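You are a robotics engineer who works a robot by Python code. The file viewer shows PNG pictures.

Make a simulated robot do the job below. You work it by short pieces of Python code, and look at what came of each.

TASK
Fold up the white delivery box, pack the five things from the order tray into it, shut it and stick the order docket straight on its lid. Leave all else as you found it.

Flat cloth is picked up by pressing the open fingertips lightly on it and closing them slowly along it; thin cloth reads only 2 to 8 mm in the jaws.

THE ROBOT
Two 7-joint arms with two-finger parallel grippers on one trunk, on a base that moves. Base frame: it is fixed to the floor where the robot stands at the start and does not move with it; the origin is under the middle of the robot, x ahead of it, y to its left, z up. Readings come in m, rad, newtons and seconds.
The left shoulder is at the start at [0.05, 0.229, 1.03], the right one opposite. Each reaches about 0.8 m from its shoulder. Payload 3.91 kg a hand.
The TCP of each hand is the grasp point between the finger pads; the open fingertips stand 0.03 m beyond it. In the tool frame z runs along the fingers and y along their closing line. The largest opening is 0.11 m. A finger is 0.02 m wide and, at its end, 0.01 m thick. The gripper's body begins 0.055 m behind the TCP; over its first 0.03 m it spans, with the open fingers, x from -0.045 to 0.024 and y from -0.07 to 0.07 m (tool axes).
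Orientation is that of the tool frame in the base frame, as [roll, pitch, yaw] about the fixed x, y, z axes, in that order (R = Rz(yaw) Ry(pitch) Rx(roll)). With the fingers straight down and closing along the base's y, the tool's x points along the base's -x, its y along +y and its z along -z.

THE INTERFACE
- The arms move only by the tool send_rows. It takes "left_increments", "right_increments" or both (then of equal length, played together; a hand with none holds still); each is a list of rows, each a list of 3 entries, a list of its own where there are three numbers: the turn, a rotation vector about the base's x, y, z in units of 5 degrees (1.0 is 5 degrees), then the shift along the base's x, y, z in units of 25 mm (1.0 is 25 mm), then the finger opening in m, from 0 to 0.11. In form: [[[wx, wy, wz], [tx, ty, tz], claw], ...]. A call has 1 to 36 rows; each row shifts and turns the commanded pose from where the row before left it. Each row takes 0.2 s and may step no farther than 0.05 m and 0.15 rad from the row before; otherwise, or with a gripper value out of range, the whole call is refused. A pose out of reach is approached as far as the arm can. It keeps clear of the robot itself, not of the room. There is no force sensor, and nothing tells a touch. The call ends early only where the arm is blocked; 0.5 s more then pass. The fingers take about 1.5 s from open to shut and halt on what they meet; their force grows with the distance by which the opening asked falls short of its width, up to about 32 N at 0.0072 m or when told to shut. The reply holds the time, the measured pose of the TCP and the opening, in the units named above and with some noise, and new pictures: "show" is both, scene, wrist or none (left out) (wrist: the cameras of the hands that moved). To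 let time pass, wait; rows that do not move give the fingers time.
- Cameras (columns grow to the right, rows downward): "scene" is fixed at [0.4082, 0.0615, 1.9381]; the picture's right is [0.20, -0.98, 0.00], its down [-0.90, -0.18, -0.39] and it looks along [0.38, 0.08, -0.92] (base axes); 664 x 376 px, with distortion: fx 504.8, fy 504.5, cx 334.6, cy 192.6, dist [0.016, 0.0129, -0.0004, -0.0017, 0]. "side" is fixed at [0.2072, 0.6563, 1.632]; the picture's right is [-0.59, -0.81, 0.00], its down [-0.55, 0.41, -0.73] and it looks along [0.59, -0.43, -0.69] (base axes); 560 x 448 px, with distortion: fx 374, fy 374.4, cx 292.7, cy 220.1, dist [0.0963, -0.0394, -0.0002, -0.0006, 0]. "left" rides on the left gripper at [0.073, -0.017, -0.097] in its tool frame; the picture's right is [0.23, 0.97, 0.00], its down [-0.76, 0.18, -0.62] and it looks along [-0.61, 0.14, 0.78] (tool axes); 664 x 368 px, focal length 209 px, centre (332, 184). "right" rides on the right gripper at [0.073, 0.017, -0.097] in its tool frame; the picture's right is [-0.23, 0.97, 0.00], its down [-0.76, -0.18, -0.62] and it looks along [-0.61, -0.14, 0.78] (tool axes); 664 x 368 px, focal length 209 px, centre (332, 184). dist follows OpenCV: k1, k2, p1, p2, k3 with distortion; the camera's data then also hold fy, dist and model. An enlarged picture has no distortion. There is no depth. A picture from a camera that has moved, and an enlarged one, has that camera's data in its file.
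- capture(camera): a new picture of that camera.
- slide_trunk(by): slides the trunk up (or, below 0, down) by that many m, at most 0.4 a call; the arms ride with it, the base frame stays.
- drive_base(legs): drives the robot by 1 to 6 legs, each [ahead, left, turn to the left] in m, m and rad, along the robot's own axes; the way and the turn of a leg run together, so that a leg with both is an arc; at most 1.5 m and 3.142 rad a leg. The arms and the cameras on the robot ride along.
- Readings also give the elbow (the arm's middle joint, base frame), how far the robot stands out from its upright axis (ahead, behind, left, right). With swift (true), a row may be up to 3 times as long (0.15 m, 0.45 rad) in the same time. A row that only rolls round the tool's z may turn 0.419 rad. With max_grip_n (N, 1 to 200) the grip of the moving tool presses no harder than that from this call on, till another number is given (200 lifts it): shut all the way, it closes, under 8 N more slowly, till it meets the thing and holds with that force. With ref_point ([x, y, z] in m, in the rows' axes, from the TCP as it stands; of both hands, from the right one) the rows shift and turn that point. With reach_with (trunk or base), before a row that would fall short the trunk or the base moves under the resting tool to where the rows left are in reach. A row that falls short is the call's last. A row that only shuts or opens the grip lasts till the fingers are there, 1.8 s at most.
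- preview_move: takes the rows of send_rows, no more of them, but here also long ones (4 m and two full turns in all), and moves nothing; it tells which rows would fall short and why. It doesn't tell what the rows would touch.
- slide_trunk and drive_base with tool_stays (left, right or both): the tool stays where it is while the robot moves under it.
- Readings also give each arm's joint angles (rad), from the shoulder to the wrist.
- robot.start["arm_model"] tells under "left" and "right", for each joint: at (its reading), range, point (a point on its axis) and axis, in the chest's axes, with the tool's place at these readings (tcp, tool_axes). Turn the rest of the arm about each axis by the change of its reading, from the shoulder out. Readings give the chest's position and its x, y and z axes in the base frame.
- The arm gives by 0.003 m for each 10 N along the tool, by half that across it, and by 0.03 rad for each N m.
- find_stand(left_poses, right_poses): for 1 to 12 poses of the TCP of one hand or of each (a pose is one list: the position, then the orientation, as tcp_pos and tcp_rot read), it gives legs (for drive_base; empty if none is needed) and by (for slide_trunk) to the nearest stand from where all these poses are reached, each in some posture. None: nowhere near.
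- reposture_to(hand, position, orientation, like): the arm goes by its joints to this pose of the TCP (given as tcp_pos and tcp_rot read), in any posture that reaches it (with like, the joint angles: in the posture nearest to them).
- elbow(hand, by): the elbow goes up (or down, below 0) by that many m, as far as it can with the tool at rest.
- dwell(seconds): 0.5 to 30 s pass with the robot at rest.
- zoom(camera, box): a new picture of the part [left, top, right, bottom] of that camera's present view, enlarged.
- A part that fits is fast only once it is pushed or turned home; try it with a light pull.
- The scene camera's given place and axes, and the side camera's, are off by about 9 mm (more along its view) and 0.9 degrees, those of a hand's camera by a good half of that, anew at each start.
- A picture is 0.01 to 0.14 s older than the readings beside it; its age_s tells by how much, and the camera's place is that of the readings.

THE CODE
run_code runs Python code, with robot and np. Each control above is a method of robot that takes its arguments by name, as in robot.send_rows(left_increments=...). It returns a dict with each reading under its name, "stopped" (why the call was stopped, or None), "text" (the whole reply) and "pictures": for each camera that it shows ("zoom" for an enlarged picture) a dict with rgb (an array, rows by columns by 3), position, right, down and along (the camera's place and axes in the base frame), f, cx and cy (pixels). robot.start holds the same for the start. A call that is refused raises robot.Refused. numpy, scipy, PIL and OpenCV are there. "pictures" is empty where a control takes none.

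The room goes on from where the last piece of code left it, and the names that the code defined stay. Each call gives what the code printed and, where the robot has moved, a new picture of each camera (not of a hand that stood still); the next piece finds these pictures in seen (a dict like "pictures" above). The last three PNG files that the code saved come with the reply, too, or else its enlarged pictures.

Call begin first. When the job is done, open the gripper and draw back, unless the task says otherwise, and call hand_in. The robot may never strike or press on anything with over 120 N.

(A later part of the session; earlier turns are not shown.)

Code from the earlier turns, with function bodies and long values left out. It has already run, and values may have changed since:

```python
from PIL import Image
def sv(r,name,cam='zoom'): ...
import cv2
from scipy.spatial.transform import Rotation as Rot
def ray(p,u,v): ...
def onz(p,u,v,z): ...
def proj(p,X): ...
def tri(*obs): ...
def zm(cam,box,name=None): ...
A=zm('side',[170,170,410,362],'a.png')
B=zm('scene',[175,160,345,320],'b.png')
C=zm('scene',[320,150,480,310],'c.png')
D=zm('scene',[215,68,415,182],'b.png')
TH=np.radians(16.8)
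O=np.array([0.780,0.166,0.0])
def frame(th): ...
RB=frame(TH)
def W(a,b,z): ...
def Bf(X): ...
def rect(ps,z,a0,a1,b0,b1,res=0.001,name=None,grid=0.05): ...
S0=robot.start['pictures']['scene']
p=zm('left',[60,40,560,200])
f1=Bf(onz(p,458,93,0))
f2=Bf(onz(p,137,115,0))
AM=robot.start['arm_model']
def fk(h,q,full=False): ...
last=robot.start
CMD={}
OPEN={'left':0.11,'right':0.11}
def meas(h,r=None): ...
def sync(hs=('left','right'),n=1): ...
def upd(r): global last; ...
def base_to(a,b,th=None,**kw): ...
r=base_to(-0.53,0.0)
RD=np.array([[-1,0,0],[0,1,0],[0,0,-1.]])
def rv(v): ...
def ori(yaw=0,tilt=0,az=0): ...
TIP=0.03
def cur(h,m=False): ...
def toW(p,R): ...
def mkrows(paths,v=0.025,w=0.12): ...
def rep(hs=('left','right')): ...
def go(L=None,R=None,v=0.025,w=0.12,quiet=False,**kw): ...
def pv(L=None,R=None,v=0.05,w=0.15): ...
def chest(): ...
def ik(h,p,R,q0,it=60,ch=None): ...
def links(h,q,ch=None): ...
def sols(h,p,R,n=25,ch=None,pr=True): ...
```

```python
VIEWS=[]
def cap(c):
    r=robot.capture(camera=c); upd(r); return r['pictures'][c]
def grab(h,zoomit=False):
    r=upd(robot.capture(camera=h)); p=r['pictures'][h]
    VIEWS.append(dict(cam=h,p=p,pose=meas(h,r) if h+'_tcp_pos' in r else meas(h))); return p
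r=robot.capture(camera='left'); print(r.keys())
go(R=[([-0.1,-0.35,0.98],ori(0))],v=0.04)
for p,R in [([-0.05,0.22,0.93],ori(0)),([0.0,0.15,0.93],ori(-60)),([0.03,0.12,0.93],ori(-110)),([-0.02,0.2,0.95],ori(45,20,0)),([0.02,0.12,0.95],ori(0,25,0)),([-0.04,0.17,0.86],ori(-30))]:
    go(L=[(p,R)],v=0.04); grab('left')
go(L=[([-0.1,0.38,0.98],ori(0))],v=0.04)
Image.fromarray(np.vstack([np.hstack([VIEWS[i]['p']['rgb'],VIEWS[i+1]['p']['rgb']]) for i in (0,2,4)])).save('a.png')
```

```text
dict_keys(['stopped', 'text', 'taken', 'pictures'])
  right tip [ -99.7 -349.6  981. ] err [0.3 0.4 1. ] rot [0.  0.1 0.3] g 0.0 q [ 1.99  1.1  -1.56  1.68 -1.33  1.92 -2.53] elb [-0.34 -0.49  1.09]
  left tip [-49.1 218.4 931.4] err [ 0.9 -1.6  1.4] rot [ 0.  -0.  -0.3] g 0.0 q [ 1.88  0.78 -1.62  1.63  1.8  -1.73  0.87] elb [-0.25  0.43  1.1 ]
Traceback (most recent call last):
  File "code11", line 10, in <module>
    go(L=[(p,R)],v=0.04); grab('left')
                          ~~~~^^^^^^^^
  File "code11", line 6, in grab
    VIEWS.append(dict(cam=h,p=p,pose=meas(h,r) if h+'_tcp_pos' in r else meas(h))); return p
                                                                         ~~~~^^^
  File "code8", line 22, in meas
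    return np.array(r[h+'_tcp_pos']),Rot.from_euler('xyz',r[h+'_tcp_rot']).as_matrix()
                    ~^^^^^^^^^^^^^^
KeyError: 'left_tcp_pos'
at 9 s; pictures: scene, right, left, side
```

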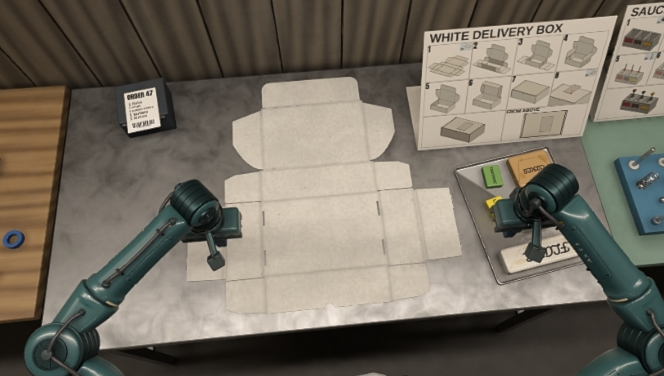

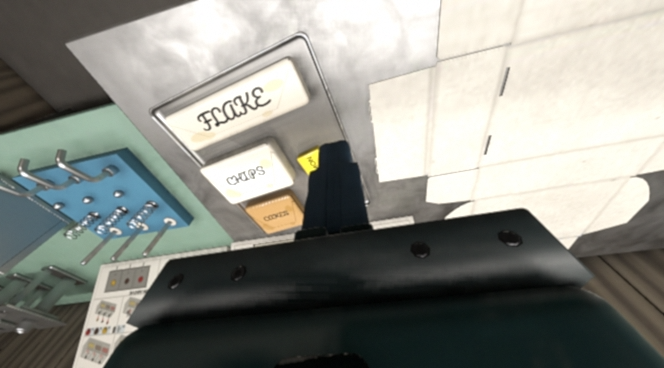

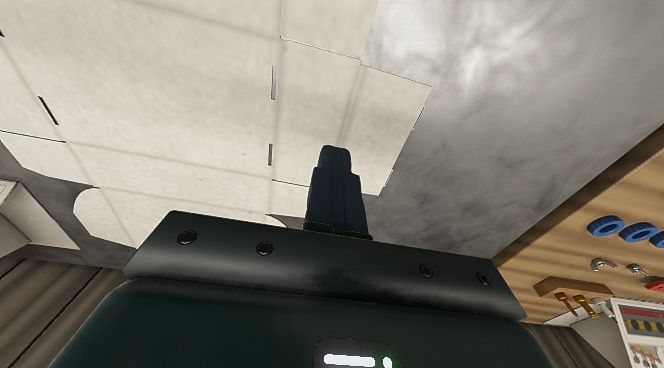

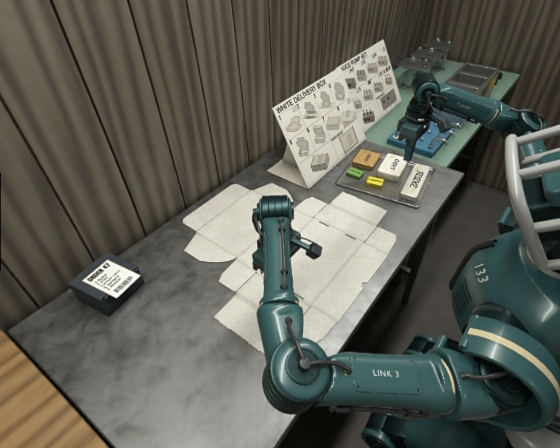

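```python
def cap(c): return robot.capture(camera=c)['pictures'][c]
def wait(s=0.5): return upd(robot.dwell(seconds=s))
def grab(h):
    wait(); p=cap(h); VIEWS.append(dict(cam=h,p=p)); return p
wait(); rep()
for p,R in [([-0.05,0.22,0.93],ori(0)),([0.0,0.15,0.93],ori(-60)),([0.03,0.12,0.93],ori(-110)),([-0.02,0.2,0.95],ori(45,20,0)),([0.02,0.12,0.95],ori(0,25,0)),([-0.04,0.17,0.86],ori(-30))]:
    go(L=[(p,R)],v=0.04); grab('left')
go(L=[([-0.1,0.38,0.96],ori(0))],v=0.04)
for p,R in [([-0.05,-0.22,0.93],ori(0)),([0.0,-0.12,0.93],ori(50)),([0.0,-0.1,0.93],ori(-90)),([-0.02,-0.2,0.95],ori(-45,20,0)),([0.02,-0.12,0.95],ori(0,25,0)),([-0.04,-0.17,0.86],ori(30))]:
    go(R=[(p,R)],v=0.04); grab('right')
go(R=[([-0.1,-0.38,0.96],ori(0))],v=0.04)
Image.fromarray(np.vstack([np.hstack([VIEWS[i]['p']['rgb'],VIEWS[i+1]['p']['rgb']]) for i in (0,2,4)])).save('a.png')
Image.fromarray(np.vstack([np.hstack([VIEWS[i]['p']['rgb'],VIEWS[i+1]['p']['rgb']]) for i in (6,8,10)])).save('b.png')
```

```text
left tip [-49.1 218.5 931.5] err [ 0.9 -1.5  1.5] rot [-0.  -0.1 -0.3] g 0.0 q [ 1.88  0.78 -1.61  1.63  1.8  -1.73  0.87] elb [-0.25  0.43  1.1 ]
  right tip [ -99.7 -349.5  980.8] err [0.3 0.5 0.8] rot [0.1 0.1 0.3] g 0.0 q [ 1.99  1.1  -1.56  1.68 -1.33  1.93 -2.53] elb [-0.34 -0.5   1.09]
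  left tip [-49.1 218.5 931.6] err [ 0.9 -1.5  1.6] rot [-0.  -0.1 -0.3] g 0.0 q [ 1.88  0.78 -1.61  1.63  1.8  -1.73  0.87] elb [-0.25  0.43  1.1 ]
  left tip [  0.1 149.  931.3] err [ 0.1 -1.   1.3] rot [-0.1  0.1  0. ] g 0.0 q [ 1.8   0.5  -1.54  1.34  1.74 -1.75 -0.18] elb [-0.21  0.36  1.09]
  left tip [ 30.9 119.7 931.9] err [ 0.9 -0.3  1.9] rot [ 0.1  0.3 -0.1] g 0.0 q [ 1.78  0.35 -1.53  1.12  1.71 -1.76 -1.13] elb [-0.19  0.31  1.09]
  left tip [-19.5 200.4 951.9] err [0.5 0.4 1.9] rot [-0.4 -0.1  0.1] g 0.0 q [ 1.88  0.82 -1.56  1.82  1.54 -1.56  1.79] elb [-0.26  0.44  1.1 ]
  left tip [ 21.9 120.6 953. ] err [1.9 0.6 3. ] rot [-0.  -0.2  0.2] g 0.0 q [ 1.88  0.57 -1.61  1.67  1.45 -1.48  1.12] elb [-0.22  0.38  1.11]
  left tip [-39.7 169.5 861.2] err [ 0.3 -0.5  1.2] rot [-0.1 -0.  -0.2] g 0.0 q [ 1.73  0.67 -1.64  1.63  1.7  -1.59  0.44] elb [-0.23  0.4   1.07]
  left tip [-99.8 378.  960.9] err [ 0.2 -2.   0.9] rot [-0.3  0.2  0.3] g 0.0 q [ 1.93  1.18 -1.56  1.69  1.76 -1.9   0.55] elb [-0.35  0.51  1.08]
  right tip [ -49.6 -220.5  930.4] err [ 0.4 -0.5  0.4] rot [0.1 0.1 0.3] g 0.0 q [ 1.84  0.78 -1.57  1.63 -1.37  1.74 -2.28] elb [-0.26 -0.43  1.09]
  right tip [  -5.3 -130.1  930. ] err [ -5.3 -10.1   0. ] rot [-0.1  0.1 -5.3] g 0.0 q [ 1.71  0.46 -1.4   1.35 -1.49  1.82 -3.01] elb [-0.2  -0.35  1.08]
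  right tip [  -5.8 -110.9  930.5] err [ -5.8 -10.9   0.5] rot [-0.1 -0.  -5.4] g 0.0 q [ 1.76  0.41 -1.48  1.33 -1.44  1.78 -0.54] elb [-0.2  -0.33  1.09]
  right tip [ -24.8 -211.2  950.1] err [ -4.8 -11.2   0.1] rot [ 1.8 -0.2 -5.1] g 0.0 q [ 1.78  0.85 -1.43  1.84 -1.65  1.63 -1.28] elb [-0.27 -0.45  1.08]
  right tip [  15.5 -131.1  951.9] err [ -4.5 -11.1   1.9] rot [ 2.6 -0.1 -4.8] g 0.0 q [ 1.79  0.6  -1.48  1.7  -1.75  1.56 -1.96] elb [-0.22 -0.39  1.09]
  right tip [ -44.9 -182.1  860.3] err [ -4.9 -12.1   0.3] rot [ 0.2 -0.1 -5.4] g 0.0 q [ 1.65  0.71 -1.53  1.67 -1.5   1.66 -2.62] elb [-0.23 -0.41  1.05]
  right tip [-105.4 -392.7  960.2] err [ -5.4 -12.7   0.2] rot [-0.2 -0.2 -5.7] g 0.0 q [ 1.89  1.2  -1.48  1.68 -1.41  1.94 -2.54] elb [-0.36 -0.51  1.07]
at 47 s; pictures: scene, right, left, side, a.png, b.png
```

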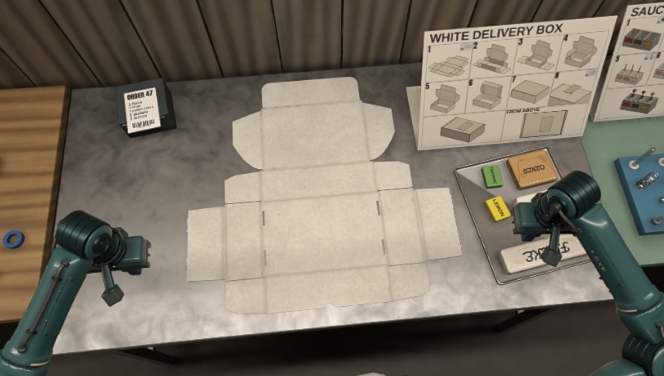

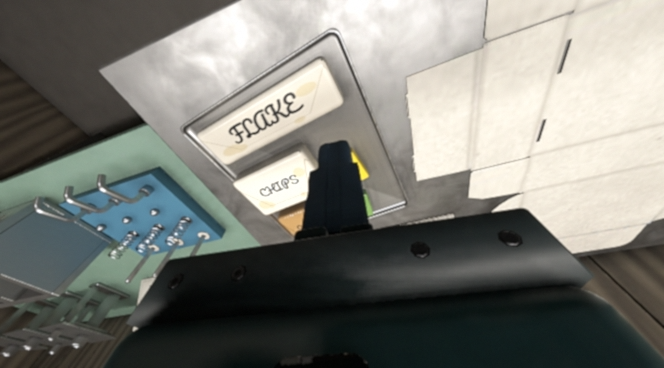

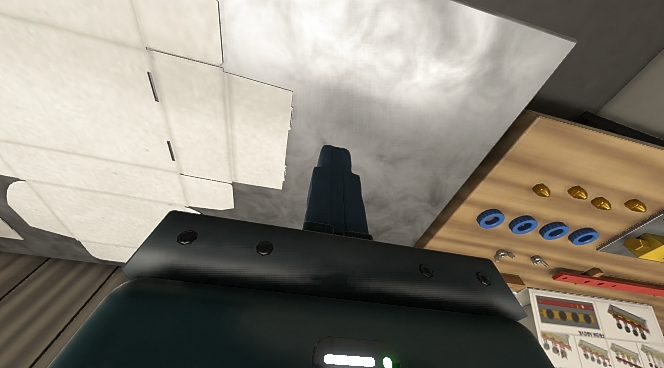

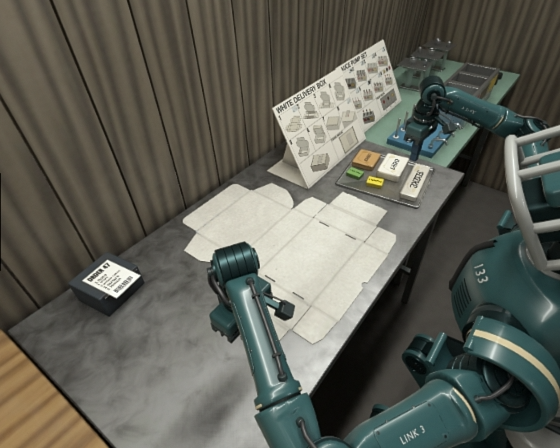

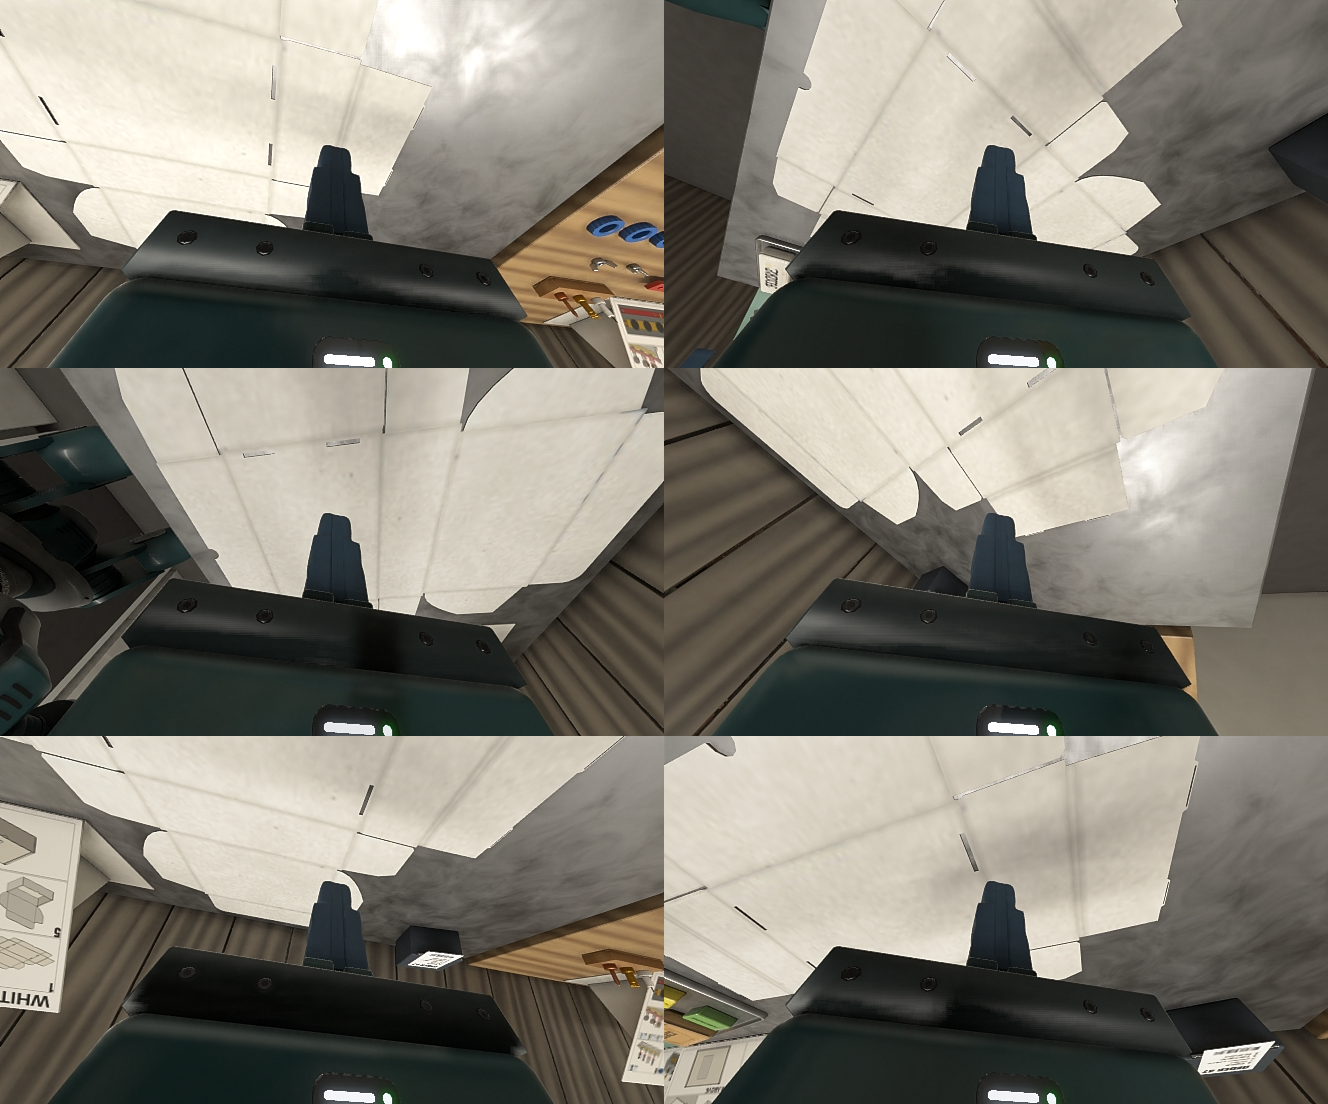

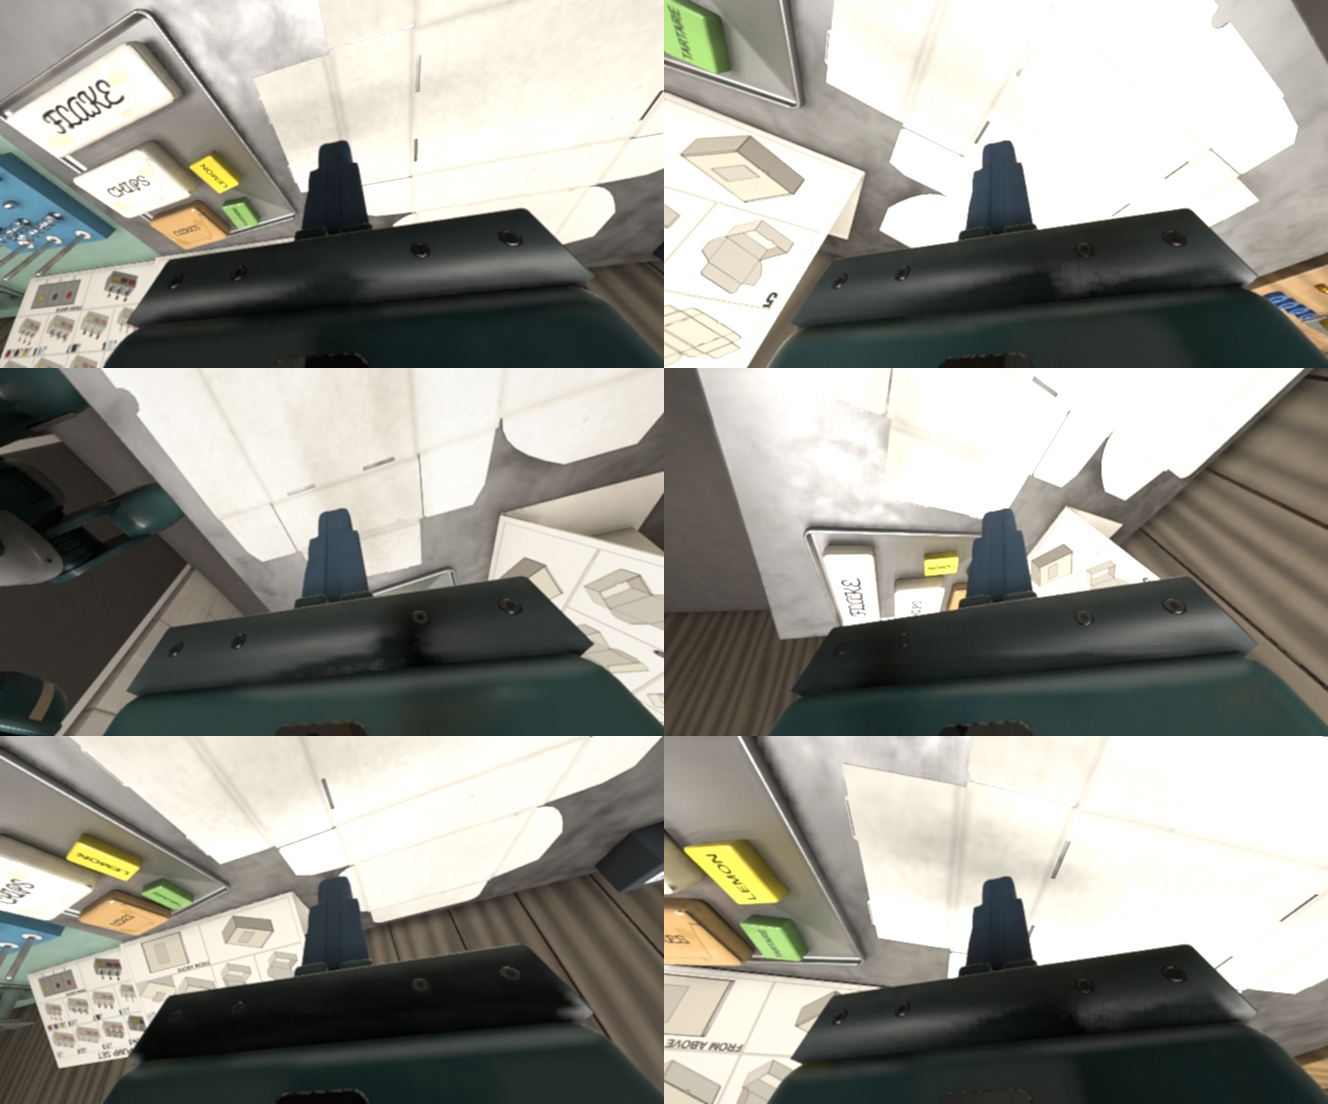

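```python
sync(['right'])
LM={'sLB':(53,141.5),'sLF':(-47,141.5),'sRB':(54,-141.5),'sRF':(-47,-141.5),'cLB':(91,325),'cLF':(-87,324),'cRB':(93,-325),'cRF':(-85,-325),'notch':(-167,0),'eLB':(170,225),'eRB':(172,-225),'eLF':(-162,228),'wL':(335,213),'wR':(337,-212),'rL':(185,140),'rR':(186,-140),'jLB':(100,235),'jRB':(102,-235),'jLF':(-93,235),'jRF':(-92,-235),'tL':(442,125),'tR':(443,-123)}
def feat(im):
    g=cv2.GaussianBlur(cv2.cvtColor(im,cv2.COLOR_RGB2GRAY).astype(np.float32),(0,0),1.6)
    return np.sqrt(np.hypot(cv2.Sobel(g,cv2.CV_32F,1,0),cv2.Sobel(g,cv2.CV_32F,0,1))+4)
res=0.0005; a0,a1,b0,b1=-0.25,0.52,-0.4,0.4
REF=rect([S0,B,C,D],0.775,a0,a1,b0,b1,res,grid=0); FR=feat(REF)
def px(a,b): return int(round((a1-a/1000)/res)),int(round((b1-b/1000)/res))
def match(p,z=0.775,srch=60,hw=48,th=0.6):
    q=dict(p); rgb=p['rgb']
    im=rect(q,z,a0,a1,b0,b1,res,grid=0); Fi=feat(im); out={}
    for n,(a,b) in LM.items():
        r,c=px(a,b); T=FR[r-hw:r+hw+1,c-hw:c+hw+1]; S=Fi[r-hw-srch:r+hw+srch+1,c-hw-srch:c+hw+srch+1]
        if S.shape!=(2*(hw+srch)+1,)*2: continue
        M=cv2.matchTemplate(S,T,cv2.TM_CCOEFF_NORMED); _,mx,_,loc=cv2.minMaxLoc(M)
        rr,cc=r+loc[1]-srch,c+loc[0]-srch
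        if mx>th and (im[rr-hw:rr+hw,cc-hw:cc+hw].max(2)<45).mean()<0.08:
            out[n]=(proj(p,W(a1-rr*res,b1-cc*res,z))[0],mx,((r-rr)*res*1000,(c-cc)*res*1000))
    return out
OBS=[]
for i,vw in enumerate(VIEWS+[dict(cam='side',p=A),dict(cam='side',p=robot.start['pictures']['side'])]):
    m=match(vw['p']); print(i,vw['cam'],{k:(round(v[1],2),v[2]) for k,v in m.items()})
    for k,v in m.items(): OBS.append((vw['cam'],vw['p'],k,v[0]))
for n,(a,b) in LM.items():
    r,c=px(a,b); OBS.append(('scene',S0,n,proj(S0,W(a1-r*res,b1-c*res,0.775))[0]))
```

```text
0 left {'sLB': (0.94, (8.5, -0.5)), 'sLF': (0.82, (4.0, -0.5)), 'sRB': (0.9, (6.0, -13.5)), 'cLB': (0.89, (12.0, 10.5)), 'cLF': (0.82, (2.0, 11.5)), 'eRB': (0.9, (10.5, -16.5)), 'wR': (0.78, (15.5, -15.0)), 'rL': (0.84, (15.0, -0.5)), 'rR': (0.9, (11.0, -13.000000000000002)), 'jLF': (0.75, (1.5, 6.0))}
1 left {'sLB': (0.94, (4.0, -2.5)), 'sLF': (0.7, (-2.5, -2.0)), 'sRF': (0.84, (-4.0, -14.5)), 'cLB': (0.7, (8.0, 9.000000000000002)), 'notch': (0.72, (-8.5, -8.0)), 'eLB': (0.96, (12.0, 3.0)), 'wL': (0.92, (23.0, 1.0)), 'rL': (0.9, (12.0, -2.5)), 'jLB': (0.96, (7.0, 3.0)), 'tL': (0.78, (27.5, -4.0))}
2 left {'sLB': (0.83, (-6.500000000000001, -5.0)), 'sLF': (0.68, (-14.5, -4.500000000000001)), 'notch': (0.79, (-19.5, -10.5)), 'wR': (0.78, (10.5, -29.500000000000004)), 'rL': (0.97, (1.5, -5.5)), 'rR': (0.88, (-1.0, -22.0)), 'tR': (0.83, (20.5, -26.000000000000004))}
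3 left {'sLB': (0.95, (6.0, 10.0)), 'eLB': (0.9, (12.5, 15.0)), 'wL': (0.85, (18.5, 12.5)), 'rL': (0.89, (12.0, 9.5)), 'jLB': (0.93, (8.5, 15.0)), 'jLF': (0.7, (-3.0, 17.5)), 'tL': (0.8, (20.5, 8.0)), 'tR': (0.81, (18.5, -2.0))}
4 left {'sLB': (0.93, (10.5, 11.0)), 'cLB': (0.93, (13.000000000000002, 26.000000000000004)), 'eLB': (0.87, (18.5, 18.000000000000004)), 'eRB': (0.89, (15.5, -13.000000000000002)), 'wR': (0.73, (24.0, -10.0)), 'rL': (0.86, (18.5, 11.0)), 'rR': (0.9, (16.5, -7.5)), 'jLB': (0.93, (13.000000000000002, 18.5)), 'tR': (0.66, (29.500000000000004, -5.5))}
5 left {'sLF': (0.86, (7.0, -2.0)), 'sRF': (0.83, (3.5, -21.5)), 'cLB': (0.95, (21.0, 16.5)), 'cRB': (0.77, (11.0, -30.0)), 'eLB': (0.86, (26.5, 7.0)), 'jLB': (0.91, (20.0, 7.0))}
6 right {'sRB': (0.9, (6.0, 26.5)), 'sRF': (0.84, (0.5, 27.5)), 'cRF': (0.77, (-4.0, 13.000000000000002)), 'rR': (0.71, (15.0, 24.0)), 'jRF': (0.65, (-4.0, 19.5))}
7 right {'sRB': (0.69, (0.0, 20.0)), 'sRF': (0.61, (-6.0, 21.0)), 'cRB': (0.91, (4.0, 4.500000000000001)), 'eRB': (0.9, (10.5, 11.5)), 'eLF': (0.65, (-8.0, -10.0)), 'wR': (0.79, (23.5, 13.000000000000002)), 'rR': (0.78, (11.5, 16.5)), 'jRB': (0.85, (4.0, 11.5))}
8 right {'sRB': (0.9, (-5.0, 7.0)), 'sRF': (0.81, (-12.5, 7.0)), 'cRB': (0.82, (-3.5, -5.0)), 'eRB': (0.88, (3.0, 0.5)), 'wR': (0.75, (15.5, 1.0)), 'rR': (0.92, (4.500000000000001, 7.0)), 'jRB': (0.88, (-2.5, 0.5))}
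9 right {'eRB': (0.88, (16.5, 11.5)), 'wR': (0.77, (29.0, 13.000000000000002)), 'rR': (0.8, (17.5, 17.5)), 'jRB': (0.81, (10.5, 11.5)), 'jRF': (0.81, (-5.5, 12.0))}
10 right {'sRB': (0.9, (5.5, 15.5)), 'cRB': (0.84, (8.0, -0.5)), 'eRB': (0.81, (14.5, 6.500000000000001)), 'rR': (0.66, (15.0, 14.5)), 'jRB': (0.83, (8.5, 7.0))}
11 right {'sRF': (0.85, (1.5, 28.5)), 'cRB': (0.86, (16.0, 6.0)), 'jRB': (0.78, (16.0, 16.0))}
12 side {'sLB': (0.94, (-6.500000000000001, -1.0)), 'sLF': (0.84, (-6.0, -2.0)), 'sRB': (0.91, (-7.0, 1.0)), 'sRF': (0.85, (-6.0, 0.0)), 'cLB': (0.96, (-6.500000000000001, -1.5)), 'cLF': (0.6, (-6.500000000000001, -29.500000000000004)), 'cRB': (0.85, (-7.5, 3.0)), 'cRF': (0.87, (-6.0, 1.0)), 'notch': (0.76, (-5.0, -1.0)), 'eLB': (0.96, (-7.0, -0.5)), 'eRB': (0.92, (-8.0, 3.0)), 'wL': (0.97, (-9.000000000000002, 1.0)), 'wR': (0.89, (-10.5, 4.500000000000001)), 'rL': (0.92, (-7.5, 1.0)), 'rR': (0.95, (-8.0, 2.5)), 'jLB': (0.94, (-6.500000000000001, -0.5)), 'jRB': (0.95, (-7.5, 2.5)), 'jLF': (0.86, (-5.5, -2.0)), 'jRF': (0.89, (-6.0, 0.0)), 'tL': (0.96, (-11.0, 2.5)), 'tR': (0.89, (-12.0, 5.0))}
13 side {'sLB': (0.86, (-5.5, -1.0)), 'sLF': (0.82, (-5.0, -2.0)), 'sRB': (0.75, (-6.0, 1.0)), 'sRF': (0.74, (-5.5, 0.0)), 'cLB': (0.87, (-5.5, -1.5)), 'cLF': (0.75, (-4.0, -2.0)), 'cRB': (0.64, (-5.5, 3.0)), 'cRF': (0.75, (-4.500000000000001, 1.0)), 'notch': (0.77, (-3.5, -2.5)), 'eLB': (0.83, (-6.0, -0.5)), 'eRB': (0.68, (-6.500000000000001, 2.5)), 'wL': (0.8, (-8.0, 1.0)), 'wR': (0.62, (-8.0, 4.0)), 'rL': (0.78, (-6.0, 0.0)), 'rR': (0.7, (-6.500000000000001, 2.5)), 'jLB': (0.73, (-6.0, -0.5)), 'jRB': (0.64, (-6.0, 2.0)), 'jLF': (0.68, (-5.0, -2.0)), 'jRF': (0.66, (-4.500000000000001, -0.5)), 'tL': (0.76, (-9.5, 2.0)), 'tR': (0.66, (-10.0, 4.0))}
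at 47 s; pictures: none, as the robot has not moved
```

```python
from scipy.optimize import least_squares
CAL={c:np.zeros(6) for c in ('scene','side','left','right')}
def corr(p,c,x=None):
    x=CAL[c] if x is None else x
    if 'raw' in p: p=p['raw']
    Rc=np.array([p['right'],p['down'],p['along']],float).T
    U,_,Vt=np.linalg.svd(Rc); Rc=U@Vt
    R2=Rc@rv(x[3:]); q=dict(p); q['raw']=p
    q.update(position=np.array(p['position'])+Rc@x[:3],right=R2[:,0],down=R2[:,1],along=R2[:,2],cx=p['cx']-0.5,cy=p['cy']-0.5)
    return q
def build(z,srch,th):
    global REF,FR,OBS
    S=corr(S0,'scene')
    OBS=[]
    for i,vw in enumerate(VIEWS+[dict(cam='side',p=A)]):
        m=match(corr(vw['p'],vw['cam']),z,srch,th=th)
        for k,v in m.items(): OBS.append((vw['cam'],vw['p'],k,v[0]))
    for n,(a,b) in LM.items():
        r,c=px(a,b); OBS.append(('scene',S0,n,proj(corr(S0,'scene',np.zeros(6)),W(a1-r*res,b1-c*res,0.775))[0]))
REF=rect([corr(p,'scene') for p in (S0,B,C,D)],0.775,a0,a1,b0,b1,res,grid=0); FR=feat(REF)
build(0.78,70,0.68)
names=list(LM); cams=list(CAL)
def resid(x):
    cal={c:x[6*i:6*i+6] for i,c in enumerate(cams)}; z=x[24]; pts={n:W(x[25+2*i],x[26+2*i],z) for i,n in enumerate(names)}
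    out=[]; cache={}
    for c,p,n,uv in OBS:
        if id(p) not in cache: cache[id(p)]=corr(p,c,cal[c])
        s={'scene':0.25,'side':0.5}.get(c,0.6)
        out+=list((proj(cache[id(p)],pts[n])[0]-uv)/s)
    for c in cams:
        k=1 if c in('scene','side') else 0.55
        out+=list(cal[c][:3]/(0.007*k))+list(cal[c][3:]/(0.012*k))
    return np.array(out)
x0=np.r_[np.zeros(24),0.785,np.array([LM[n] for n in names]).ravel()/1000]
sol=least_squares(resid,x0,loss='soft_l1',x_scale=0.01); x=sol.x
for i,c in enumerate(cams): CAL[c]=x[6*i:6*i+6]; print(c,CAL[c][:3]*1000,np.degrees(CAL[c][3:]))
print('z',x[24],'med res',np.median(np.abs(sol.fun)),np.percentile(np.abs(sol.fun),90))
print({n:np.round(x[25+2*i:27+2*i]*1000,1).tolist() for i,n in enumerate(names)})
```

```text
scene [-6.0342  3.1601 16.7144] [ 0.1257 -0.1883  0.0976]
side [ 1.2389 -1.6921 11.7736] [ 0.5048 -0.1903  0.3193]
left [-0.3677 -1.9889 -3.6866] [-0.1007 -0.2869 -0.4004]
right [-2.045   1.1531  3.3698] [ 0.2405  0.0609 -0.0046]
z 0.8027850206671567 med res 0.40959369294047576 1.3224433559018824
{'sLB': [44.0, 145.7], 'sLF': [-52.5, 145.8], 'sRB': [44.2, -126.2], 'sRF': [-52.9, -125.5], 'cLB': [80.7, 322.7], 'cLF': [-90.7, 321.5], 'cRB': [81.7, -302.6], 'cRF': [-89.8, -302.6], 'notch': [-168.0, 9.9], 'eLB': [156.8, 227.0], 'eRB': [157.9, -207.6], 'eLF': [-163.3, 229.3], 'wL': [316.0, 215.1], 'wR': [317.1, -194.8], 'rL': [171.2, 144.7], 'rR': [171.5, -125.8], 'jLB': [89.2, 236.3], 'jRB': [90.4, -216.5], 'jLF': [-96.7, 236.2], 'jRF': [-96.5, -216.7], 'tL': [418.8, 130.4], 'tR': [419.6, -108.6]}
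at 47 s; pictures: none, as the robot has not moved
```

```python
PT={n:W(x[25+2*i],x[26+2*i],x[24]) for i,n in enumerate(names)}
ZT=x[24]
REF=rect([corr(p,'scene') for p in (S0,B,C,D)],ZT,a0,a1,b0,b1,res,grid=0); FR=feat(REF)
LM={n:tuple(Bf(PT[n])[:2]*1000) for n in names}
OBS=[]
for vw in VIEWS+[dict(cam='side',p=A)]:
    for k,v in match(corr(vw['p'],vw['cam']),ZT,12,th=0.66).items(): OBS.append((vw['cam'],vw['p'],k,v[0]))
for n,(a,b) in LM.items():
    r,c=px(a,b); OBS.append(('scene',S0,n,proj(corr(S0,'scene'),W(a1-r*res,b1-c*res,ZT))[0]))
sol=least_squares(resid,x,loss='soft_l1',x_scale=0.01); x=sol.x
for i,c in enumerate(cams): CAL[c]=x[6*i:6*i+6]; print(c,CAL[c][:3]*1000,np.degrees(CAL[c][3:]))
print(len(OBS),'z',x[24],'med res',np.median(np.abs(sol.fun)),np.percentile(np.abs(sol.fun),90))
cov=np.linalg.inv(sol.jac.T@sol.jac); print('sd z',np.sqrt(cov[24,24]))
PT={n:W(x[25+2*i],x[26+2*i],x[24]) for i,n in enumerate(names)}; ZT=x[24]
d=PT['cLB']+PT['cLF']-PT['cRB']-PT['cRF']; TH=np.arctan2(d[1],d[0])-np.pi/2; print(np.degrees(TH))
O=(PT['sLB']+PT['sLF']+PT['sRB']+PT['sRF'])/4; O[2]=0; RB=frame(TH); print(O)
def zm(cam,box,name=None):
    p=robot.zoom(camera=cam,box=[float(b) for b in box])['pictures']['zoom']
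    if name: Image.fromarray(p['rgb']).save(name)
    return corr(p,cam)
def cap(c): return corr(robot.capture(camera=c)['pictures'][c],c)
T1=[zm('scene',b) for b in ([180,240,330,325],[320,235,470,320],[180,165,330,250],[320,160,470,245])]
rect([corr(D,'scene')]+T1,ZT,-0.22,0.45,-0.33,0.33,0.0005,'a.png',0.02);
```

```text
scene [-6.7742  2.6348 16.0837] [ 0.104  -0.1509  0.1316]
side [ 1.007  -1.6918 11.6777] [ 0.5252 -0.1625  0.3637]
left [-0.2694 -1.5023 -4.1522] [-0.0863 -0.315  -0.3846]
right [-2.5021  0.4405  3.2363] [0.0634 0.1098 0.0421]
126 z 0.8035252611705671 med res 0.3976078274861076 1.3345162716467605
sd z 0.0008861804868063737
16.825920034150005
[0.7725 0.1744 0.    ]
at 47 s; pictures: a.png
```

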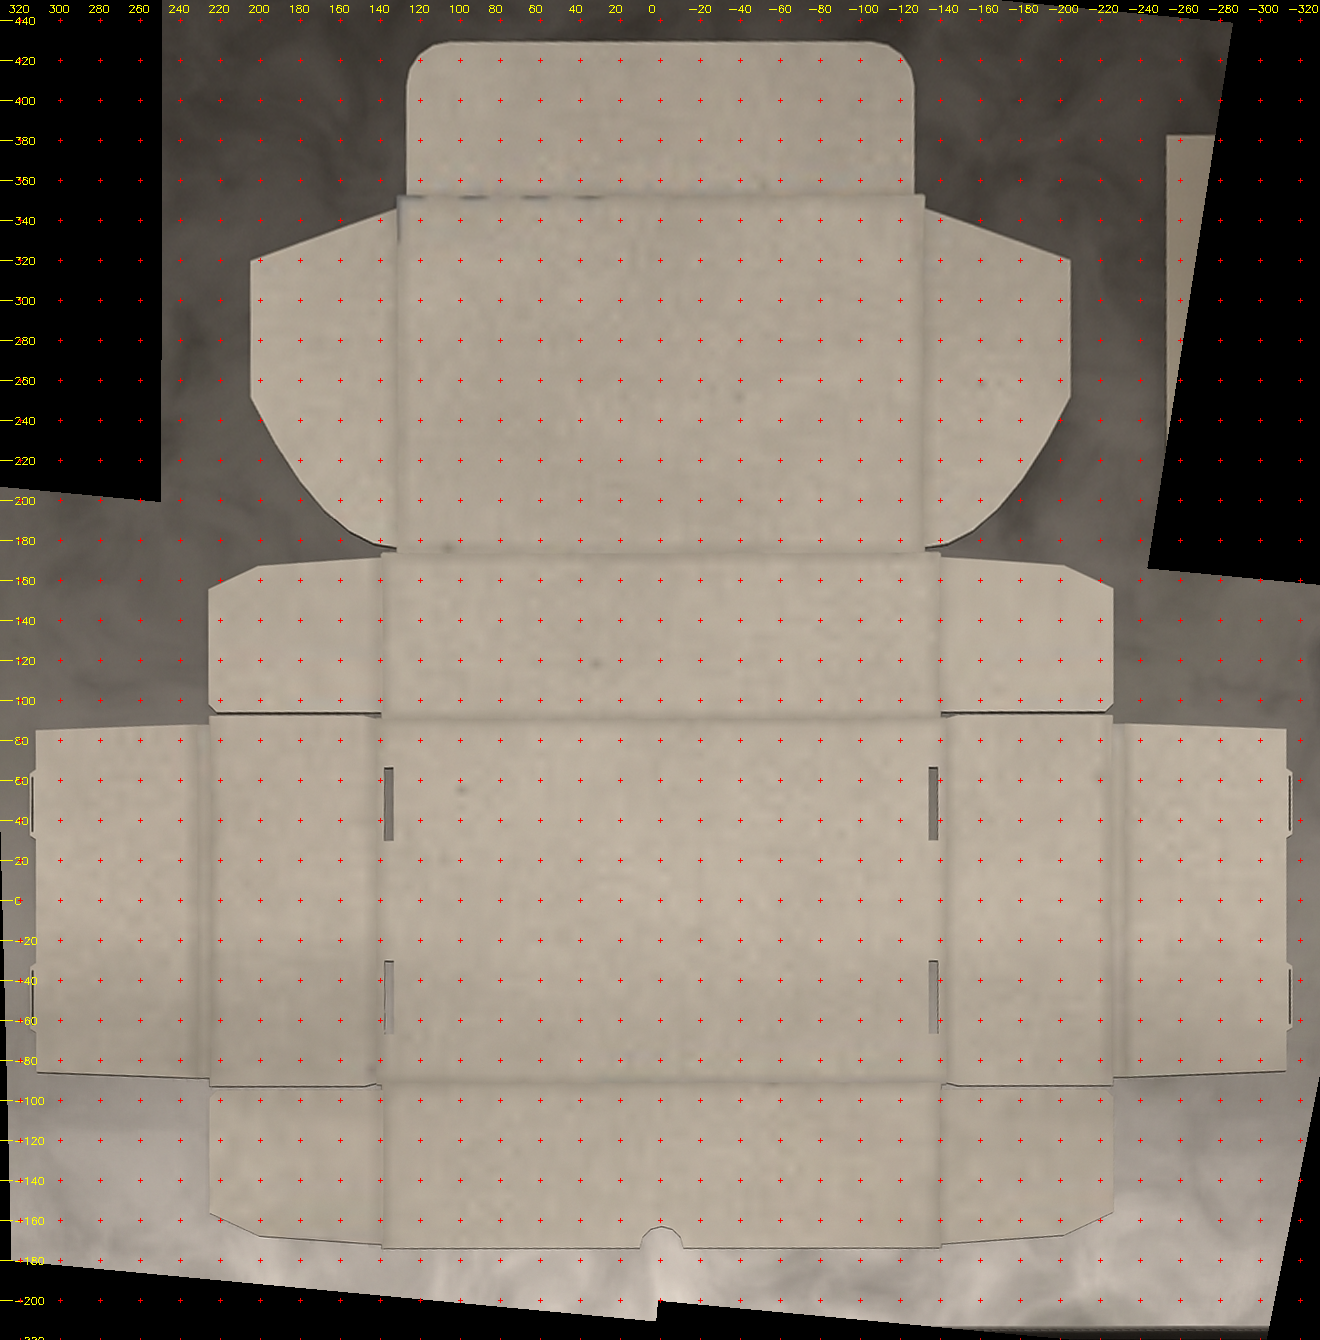

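```python
STD=('time','left_','right_','trunk travel','robot x','stands out','chest ')
def extra(r): return [l for l in r['text'].split('\n') if l.strip() and not l.startswith(STD)]
def go(L=None,R=None,v=0.025,w=0.12,quiet=False,**kw):
    paths={}
    if L is not None: paths['left']=L
    if R is not None: paths['right']=R
    rows,seq=mkrows(paths,v,w); hs=list(rows); n=len(rows[hs[0]])
    for i in range(0,n,36):
        r=upd(robot.send_rows(**{h+'_increments':rows[h][i:i+36] for h in hs},show='none',**kw))
        j=min(i+36,n)-1
        for h in hs: CMD[h]=seq[h][j][:2]; OPEN[h]=seq[h][j][2]
        ex=extra(r)
        if ex: print('NOTE',ex)
        if r['stopped'] or any('short' in e for e in ex):
            rep(hs); sync(hs); raise RuntimeError('stopped')
    if not quiet: rep(hs)
    return r
def G(h,path,**kw): return go(**{('L' if h=='left' else 'R'):path},**kw)
def touch(h,dirv,step=0.001,n=15,thr=0.0013):
    dirv=np.array(dirv,float); p0=cur(h)[0]; e0=cur(h,True)[0]-p0; log=[]
    for i in range(1,n+1):
        G(h,[(p0+dirv*step*i,)],quiet=True); e=cur(h,True)[0]-cur(h)[0]-e0
        log.append((round(float(cur(h,True)[0]@np.abs(dirv))*1000,1),round(float(-e@dirv)*1000,1)))
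        if -e@dirv>thr: break
    print(h,log); return cur(h,True)[0]
go(L=[([-0.05,0.1,0.88],ori(0)),([-0.05,0.1,0.815],)],R=[([-0.15,-0.28,0.88],ori(0)),([-0.15,-0.28,0.815],)])
touch('left',[0,0,-1],n=22); touch('right',[0,0,-1],n=22); rep()
```

```text
NOTE ["left joints allow a turn about the tool's z of: [4.014, -1.92]", "right joints allow a turn about the tool's z of: [5.061, -0.698]"]
  left tip [-49.6  98.5 817.6] err [ 0.4 -1.5  2.6] rot [-0.2  0.2  0.2] g 0.0 q [ 1.68  0.53 -1.69  1.65  1.66 -1.49  1.12] elb [-0.2   0.36  1.06]
  right tip [-150.6 -278.9  815.9] err [-0.6  1.1  0.9] rot [ 0.4  0.1 -0. ] g 0.0 q [ 1.58  1.17 -1.57  2.14 -1.55  1.58 -2.18] elb [-0.34 -0.52  1.03]
NOTE ["left joints allow a turn about the tool's z of: [4.014, -1.92]"]
NOTE ["left joints allow a turn about the tool's z of: [4.014, -1.92]"]
NOTE ["left joints allow a turn about the tool's z of: [4.014, -1.92]"]
NOTE ["left joints allow a turn about the tool's z of: [4.014, -1.92]"]
NOTE ["left joints allow a turn about the tool's z of: [4.014, -1.92]"]
NOTE ["left joints allow a turn about the tool's z of: [4.014, -1.92]"]
NOTE ["left joints allow a turn about the tool's z of: [4.014, -1.92]"]
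NOTE ["left joints allow a turn about the tool's z of: [4.014, -1.92]"]
NOTE ["left joints allow a turn about the tool's z of: [4.014, -1.92]"]
NOTE ["left joints allow a turn about the tool's z of: [4.014, -1.92]"]
NOTE ["left joints allow a turn about the tool's z of: [4.014, -1.92]"]
NOTE ["left joints allow a turn about the tool's z of: [4.014, -1.92]"]
NOTE ["left joints allow a turn about the tool's z of: [4.014, -1.92]"]
NOTE ["left joints allow a turn about the tool's z of: [4.014, -1.92]"]
NOTE ["left joints allow a turn about the tool's z of: [4.014, -1.92]"]
NOTE ["left joints allow a turn about the tool's z of: [4.014, -1.92]"]
NOTE ["left joints allow a turn about the tool's z of: [4.014, -1.92]"]
left [(817.2, 0.6), (815.5, -0.1), (812.5, -2.1), (811.3, -2.3), (810.5, -2.1), (810.1, -1.5), (809.7, -0.9), (808.7, -0.9), (805.9, -2.7), (805.9, -1.7), (806.2, -0.4), (804.1, -1.5), (803.1, -1.5), (802.8, -0.8), (802.8, 0.2), (802.8, 1.2), (802.8, 2.2)]
NOTE ["right joints allow a turn about the tool's z of: [5.061, -0.698]"]
NOTE ["right joints allow a turn about the tool's z of: [5.061, -0.698]"]
NOTE ["right joints allow a turn about the tool's z of: [5.061, -0.698]"]
NOTE ["right joints allow a turn about the tool's z of: [5.061, -0.698]"]
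NOTE ["right joints allow a turn about the tool's z of: [5.061, -0.698]"]
NOTE ["right joints allow a turn about the tool's z of: [5.061, -0.698]"]
NOTE ["right joints allow a turn about the tool's z of: [5.061, -0.698]"]
NOTE ["right joints allow a turn about the tool's z of: [5.061, -0.698]"]
NOTE ["right joints allow a turn about the tool's z of: [5.061, -0.698]"]
NOTE ["right joints allow a turn about the tool's z of: [5.061, -0.698]"]
NOTE ["right joints allow a turn about the tool's z of: [5.061, -0.698]"]
NOTE ["right joints allow a turn about the tool's z of: [5.061, -0.698]"]
NOTE ["right joints allow a turn about the tool's z of: [5.061, -0.698]"]
NOTE ["right joints allow a turn about the tool's z of: [5.061, -0.698]"]
NOTE ["right joints allow a turn about the tool's z of: [5.061, -0.698]"]
NOTE ["right joints allow a turn about the tool's z of: [5.061, -0.698]"]
NOTE ["right joints allow a turn about the tool's z of: [5.061, -0.698]"]
right [(815.0, -0.1), (813.9, -0.2), (813.7, 0.6), (811.7, -0.4), (809.9, -1.2), (809.2, -0.9), (807.9, -1.2), (806.6, -1.5), (807.2, 0.1), (805.8, -0.3), (804.4, -0.7), (803.9, -0.2), (801.0, -2.1), (800.6, -1.5), (800.6, -0.5), (800.4, 0.3), (800.4, 1.3)]
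  left tip [-49.4  99.3 802.7] err [ 0.6 -0.7  4.7] rot [-0.2  0.1  0.2] g 0.0 q [ 1.67  0.53 -1.74  1.65  1.65 -1.44  1.12] elb [-0.2   0.36  1.06]
  right tip [-150.1 -279.1  800.4] err [-0.1  0.9  2.4] rot [ 0.4  0.1 -0.1] g 0.0 q [ 1.55  1.16 -1.6   2.13 -1.6   1.53 -2.17] elb [-0.34 -0.52  1.03]
at 67 s; pictures: scene, right, left, side
```

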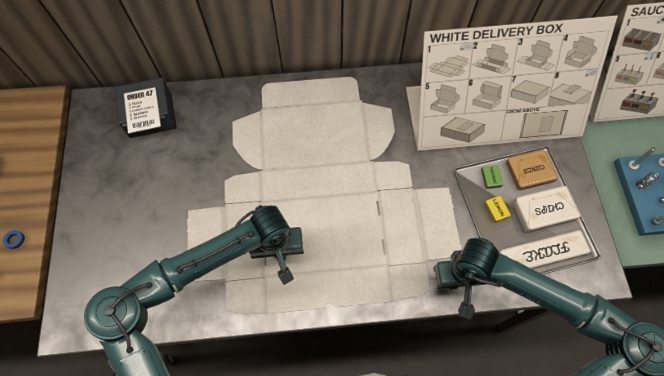

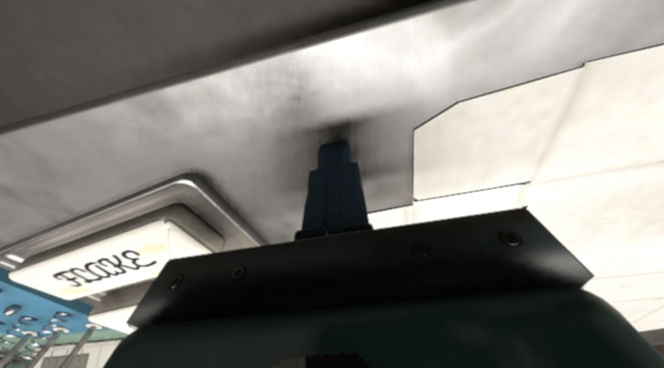

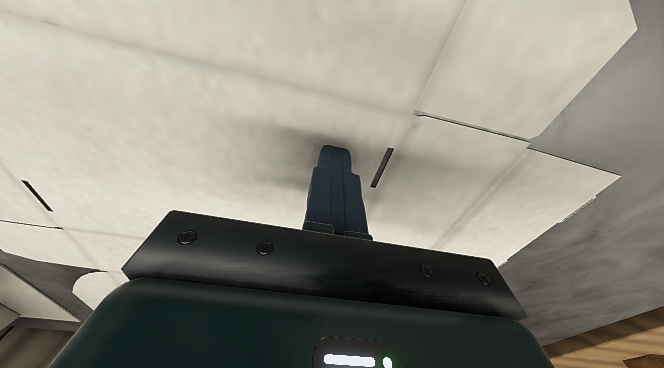

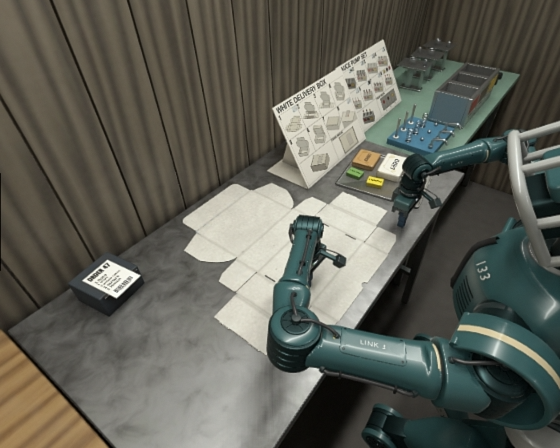

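```python
STD=STD+('left joints allow','right joints allow')
def WP(P): return np.array([W(*p) for p in np.atleast_2d(P)])
def around(cam,pt,size):
    p=corr(robot.start['pictures'][cam],cam); u,v=proj(p,W(*pt))[0]; h,w=p['rgb'].shape[:2]
    hw=size/2; hh=hw*h/w; u=np.clip(u,hw,w-hw); v=np.clip(v,hh,h-hh)
    return [u-hw,v-hh,u+hw,v+hh]
def draw(p,polys,name=None,col=(255,0,0)):
    im=p['rgb'].copy()
    for P in polys:
        uv=proj(p,WP(P)); cv2.polylines(im,[np.round(uv*16).astype(np.int32)],True,col,1,cv2.LINE_AA,4)
    if name: Image.fromarray(im).save(name)
    return im
def tipbox(h,m=True):
    p,R=cur(h,m); g=last[h+'_opening']/2
    return [np.array([p+R@[sx*0.01,s*(g+sy*0.01),0] for sx,sy in((-1,0),(1,0),(1,1),(-1,1))]) for s in(-1,1)]
p=zm('side',around('side',cur('right')[0]+[0,0,0.04],80)); draw(p,tipbox('right'),'a.png')
p=zm('right',[270,110,400,250]); draw(p,tipbox('right'),'b.png')
p=zm('left',[270,110,400,250]); draw(p,tipbox('left'),'c.png')
```

```text
at 67 s; pictures: a.png, b.png, c.png
```

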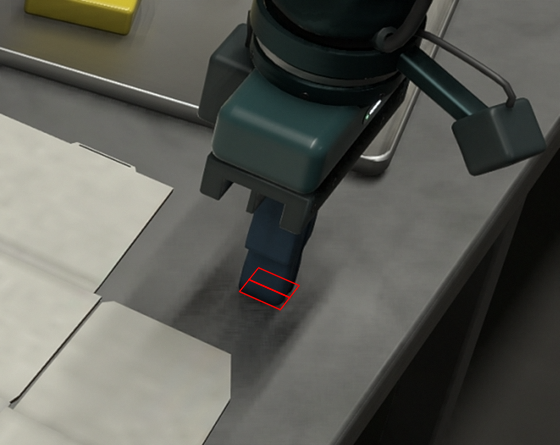

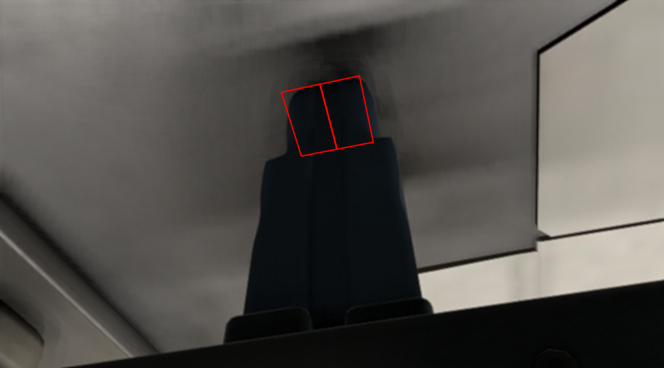

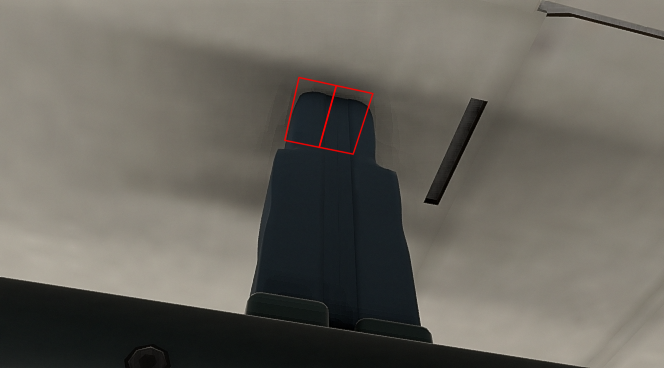

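```python
from scipy.spatial import cKDTree
ZT=0.8005; ZC=0.8028
def boxpts(x0,x1,y0,y1,z0,z1,s=0.006):
    g=[np.linspace(u,v,max(2,int(abs(v-u)/s)+1)) for u,v in((x0,x1),(y0,y1),(z0,z1))]
    X=np.stack(np.meshgrid(*g,indexing='ij'),-1); m=np.zeros(X.shape[:3],bool); m[[0,-1]]=1; m[:,[0,-1]]=1; m[:,:,[0,-1]]=1
    return X[m]
def cyl(r,z0,z1,s=0.01):
    return np.array([[r*np.cos(t),r*np.sin(t),z] for t in np.linspace(0,2*np.pi,24,endpoint=False) for z in np.arange(z0,z1+1e-6,s)])
def handparts(h,g):
    "tool frame, origin at the fingertips"
    s=-1 if h=='left' else 1; e=g/2
    f=np.vstack([boxpts(-.01,.01,k*e,k*(e+.01),-.03,0,.004) for k in(1,-1)]+[boxpts(-.011,.011,k*e,k*(e+.015),-.085,-.03,.005) for k in(1,-1)])
    b=np.vstack([boxpts(-.026,.024,-.07,.07,-.135,-.085),boxpts(-.052,-.02,-.035,.035,-.15,-.095),cyl(.042,-.265,-.135)])
    c=np.vstack([boxpts(.062,.103,s*.019-.02,s*.019+.02,-.157,-.117),boxpts(.03,.075,s*.012-.01,s*.012+.01,-.165,-.14)])
    return dict(f=f,b=b,c=c)
def handpts(h,p,R,g,parts='fbc'):
    d=handparts(h,g); return np.vstack([d[k] for k in parts])@R.T+np.array(p)
def gap(Lp,Rp):
    a=handpts('left',*Lp); b=handpts('right',*Rp); return cKDTree(a).query(b)[0].min()
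def low(h,p,R,g): return handpts(h,p,R,g,'bc')[:,2].min()-ZT
def up(h,d=0.03,**kw): return G(h,[(cur(h)[0]+[0,0,d],)],**kw)
def fix(h,p,R=None,n=2):
    "in free air: shift the aim so that the measured pose is p (and R)"
    for i in range(n):
        pm,Rm=cur(h,True); pc,Rc=cur(h); e=np.array(p)-pm
        Rn=Rc if R is None else R@Rm.T@Rc
        if np.linalg.norm(e)<0.0006 and (R is None or Rot.from_matrix(R@Rm.T).magnitude()<0.004): break
        G(h,[(pc+e,Rn)],quiet=True)
go(L=[([-0.05,0.1,0.84],None,0.0),([0.04,0.03,0.84],ori(0),0.11),([0.04,0.03,0.812],)],R=[([-0.15,-0.28,0.84],),([-0.19,-0.15,0.84],),([-0.19,-0.035,0.83],)])
go(L=[([0.04,0.03,0.798],)],v=0.005)
go(R=[([-0.19,-0.035,0.806],)],v=0.01); touch('right',[0,0,-1],n=10,thr=0.001)
rep(); print(gap(cur('left')+(0.11,),cur('right')+(0,)))
zm('right',[200,60,460,210],'a.png');
```

```text
left tip [ 40.7  30.5 813.8] err [0.7 0.5 1.8] rot [-0.2  0.1  0.2] g 110.1 q [ 1.61  0.16 -1.7   1.04  1.66 -1.48  0.88] elb [-0.17  0.25  1.06]
  right tip [-188.6  -33.2  829.9] err [ 1.4  1.8 -0.1] rot [ 0.3  0.1 -0.2] g 0.0 q [ 1.57  0.38 -1.57  2.05 -1.57  1.57 -1.47] elb [-0.18 -0.34  1.05]
  left tip [ 40.5  29.5 802.9] err [ 0.5 -0.5  4.9] rot [ 0.  -0.1  0.3] g 110.1 q [ 1.59  0.15 -1.7   1.03  1.65 -1.47  0.88] elb [-0.17  0.25  1.05]
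  right tip [-191.1  -33.9  805.5] err [-1.1  1.1 -0.5] rot [ 0.4 -0.1 -0.1] g 0.0 q [ 1.53  0.38 -1.61  2.05 -1.63  1.53 -1.48] elb [-0.19 -0.34  1.04]
right [(804.5, -0.0), (803.9, 0.4), (803.1, 0.6), (803.9, 2.4)]
  left tip [ 40.5  29.5 802.9] err [ 0.5 -0.5  4.9] rot [ 0.  -0.1  0.3] g 110.1 q [ 1.59  0.16 -1.7   1.03  1.65 -1.47  0.88] elb [-0.17  0.25  1.05]
  right tip [-189.6  -34.6  803.9] err [0.4 0.4 1.9] rot [ 0.4 -0.1  0.1] g 0.0 q [ 1.52  0.38 -1.62  2.05 -1.64  1.53 -1.48] elb [-0.18 -0.34  1.03]
0.07503661657591248
at 74 s; pictures: scene, right, left, side, a.png
```

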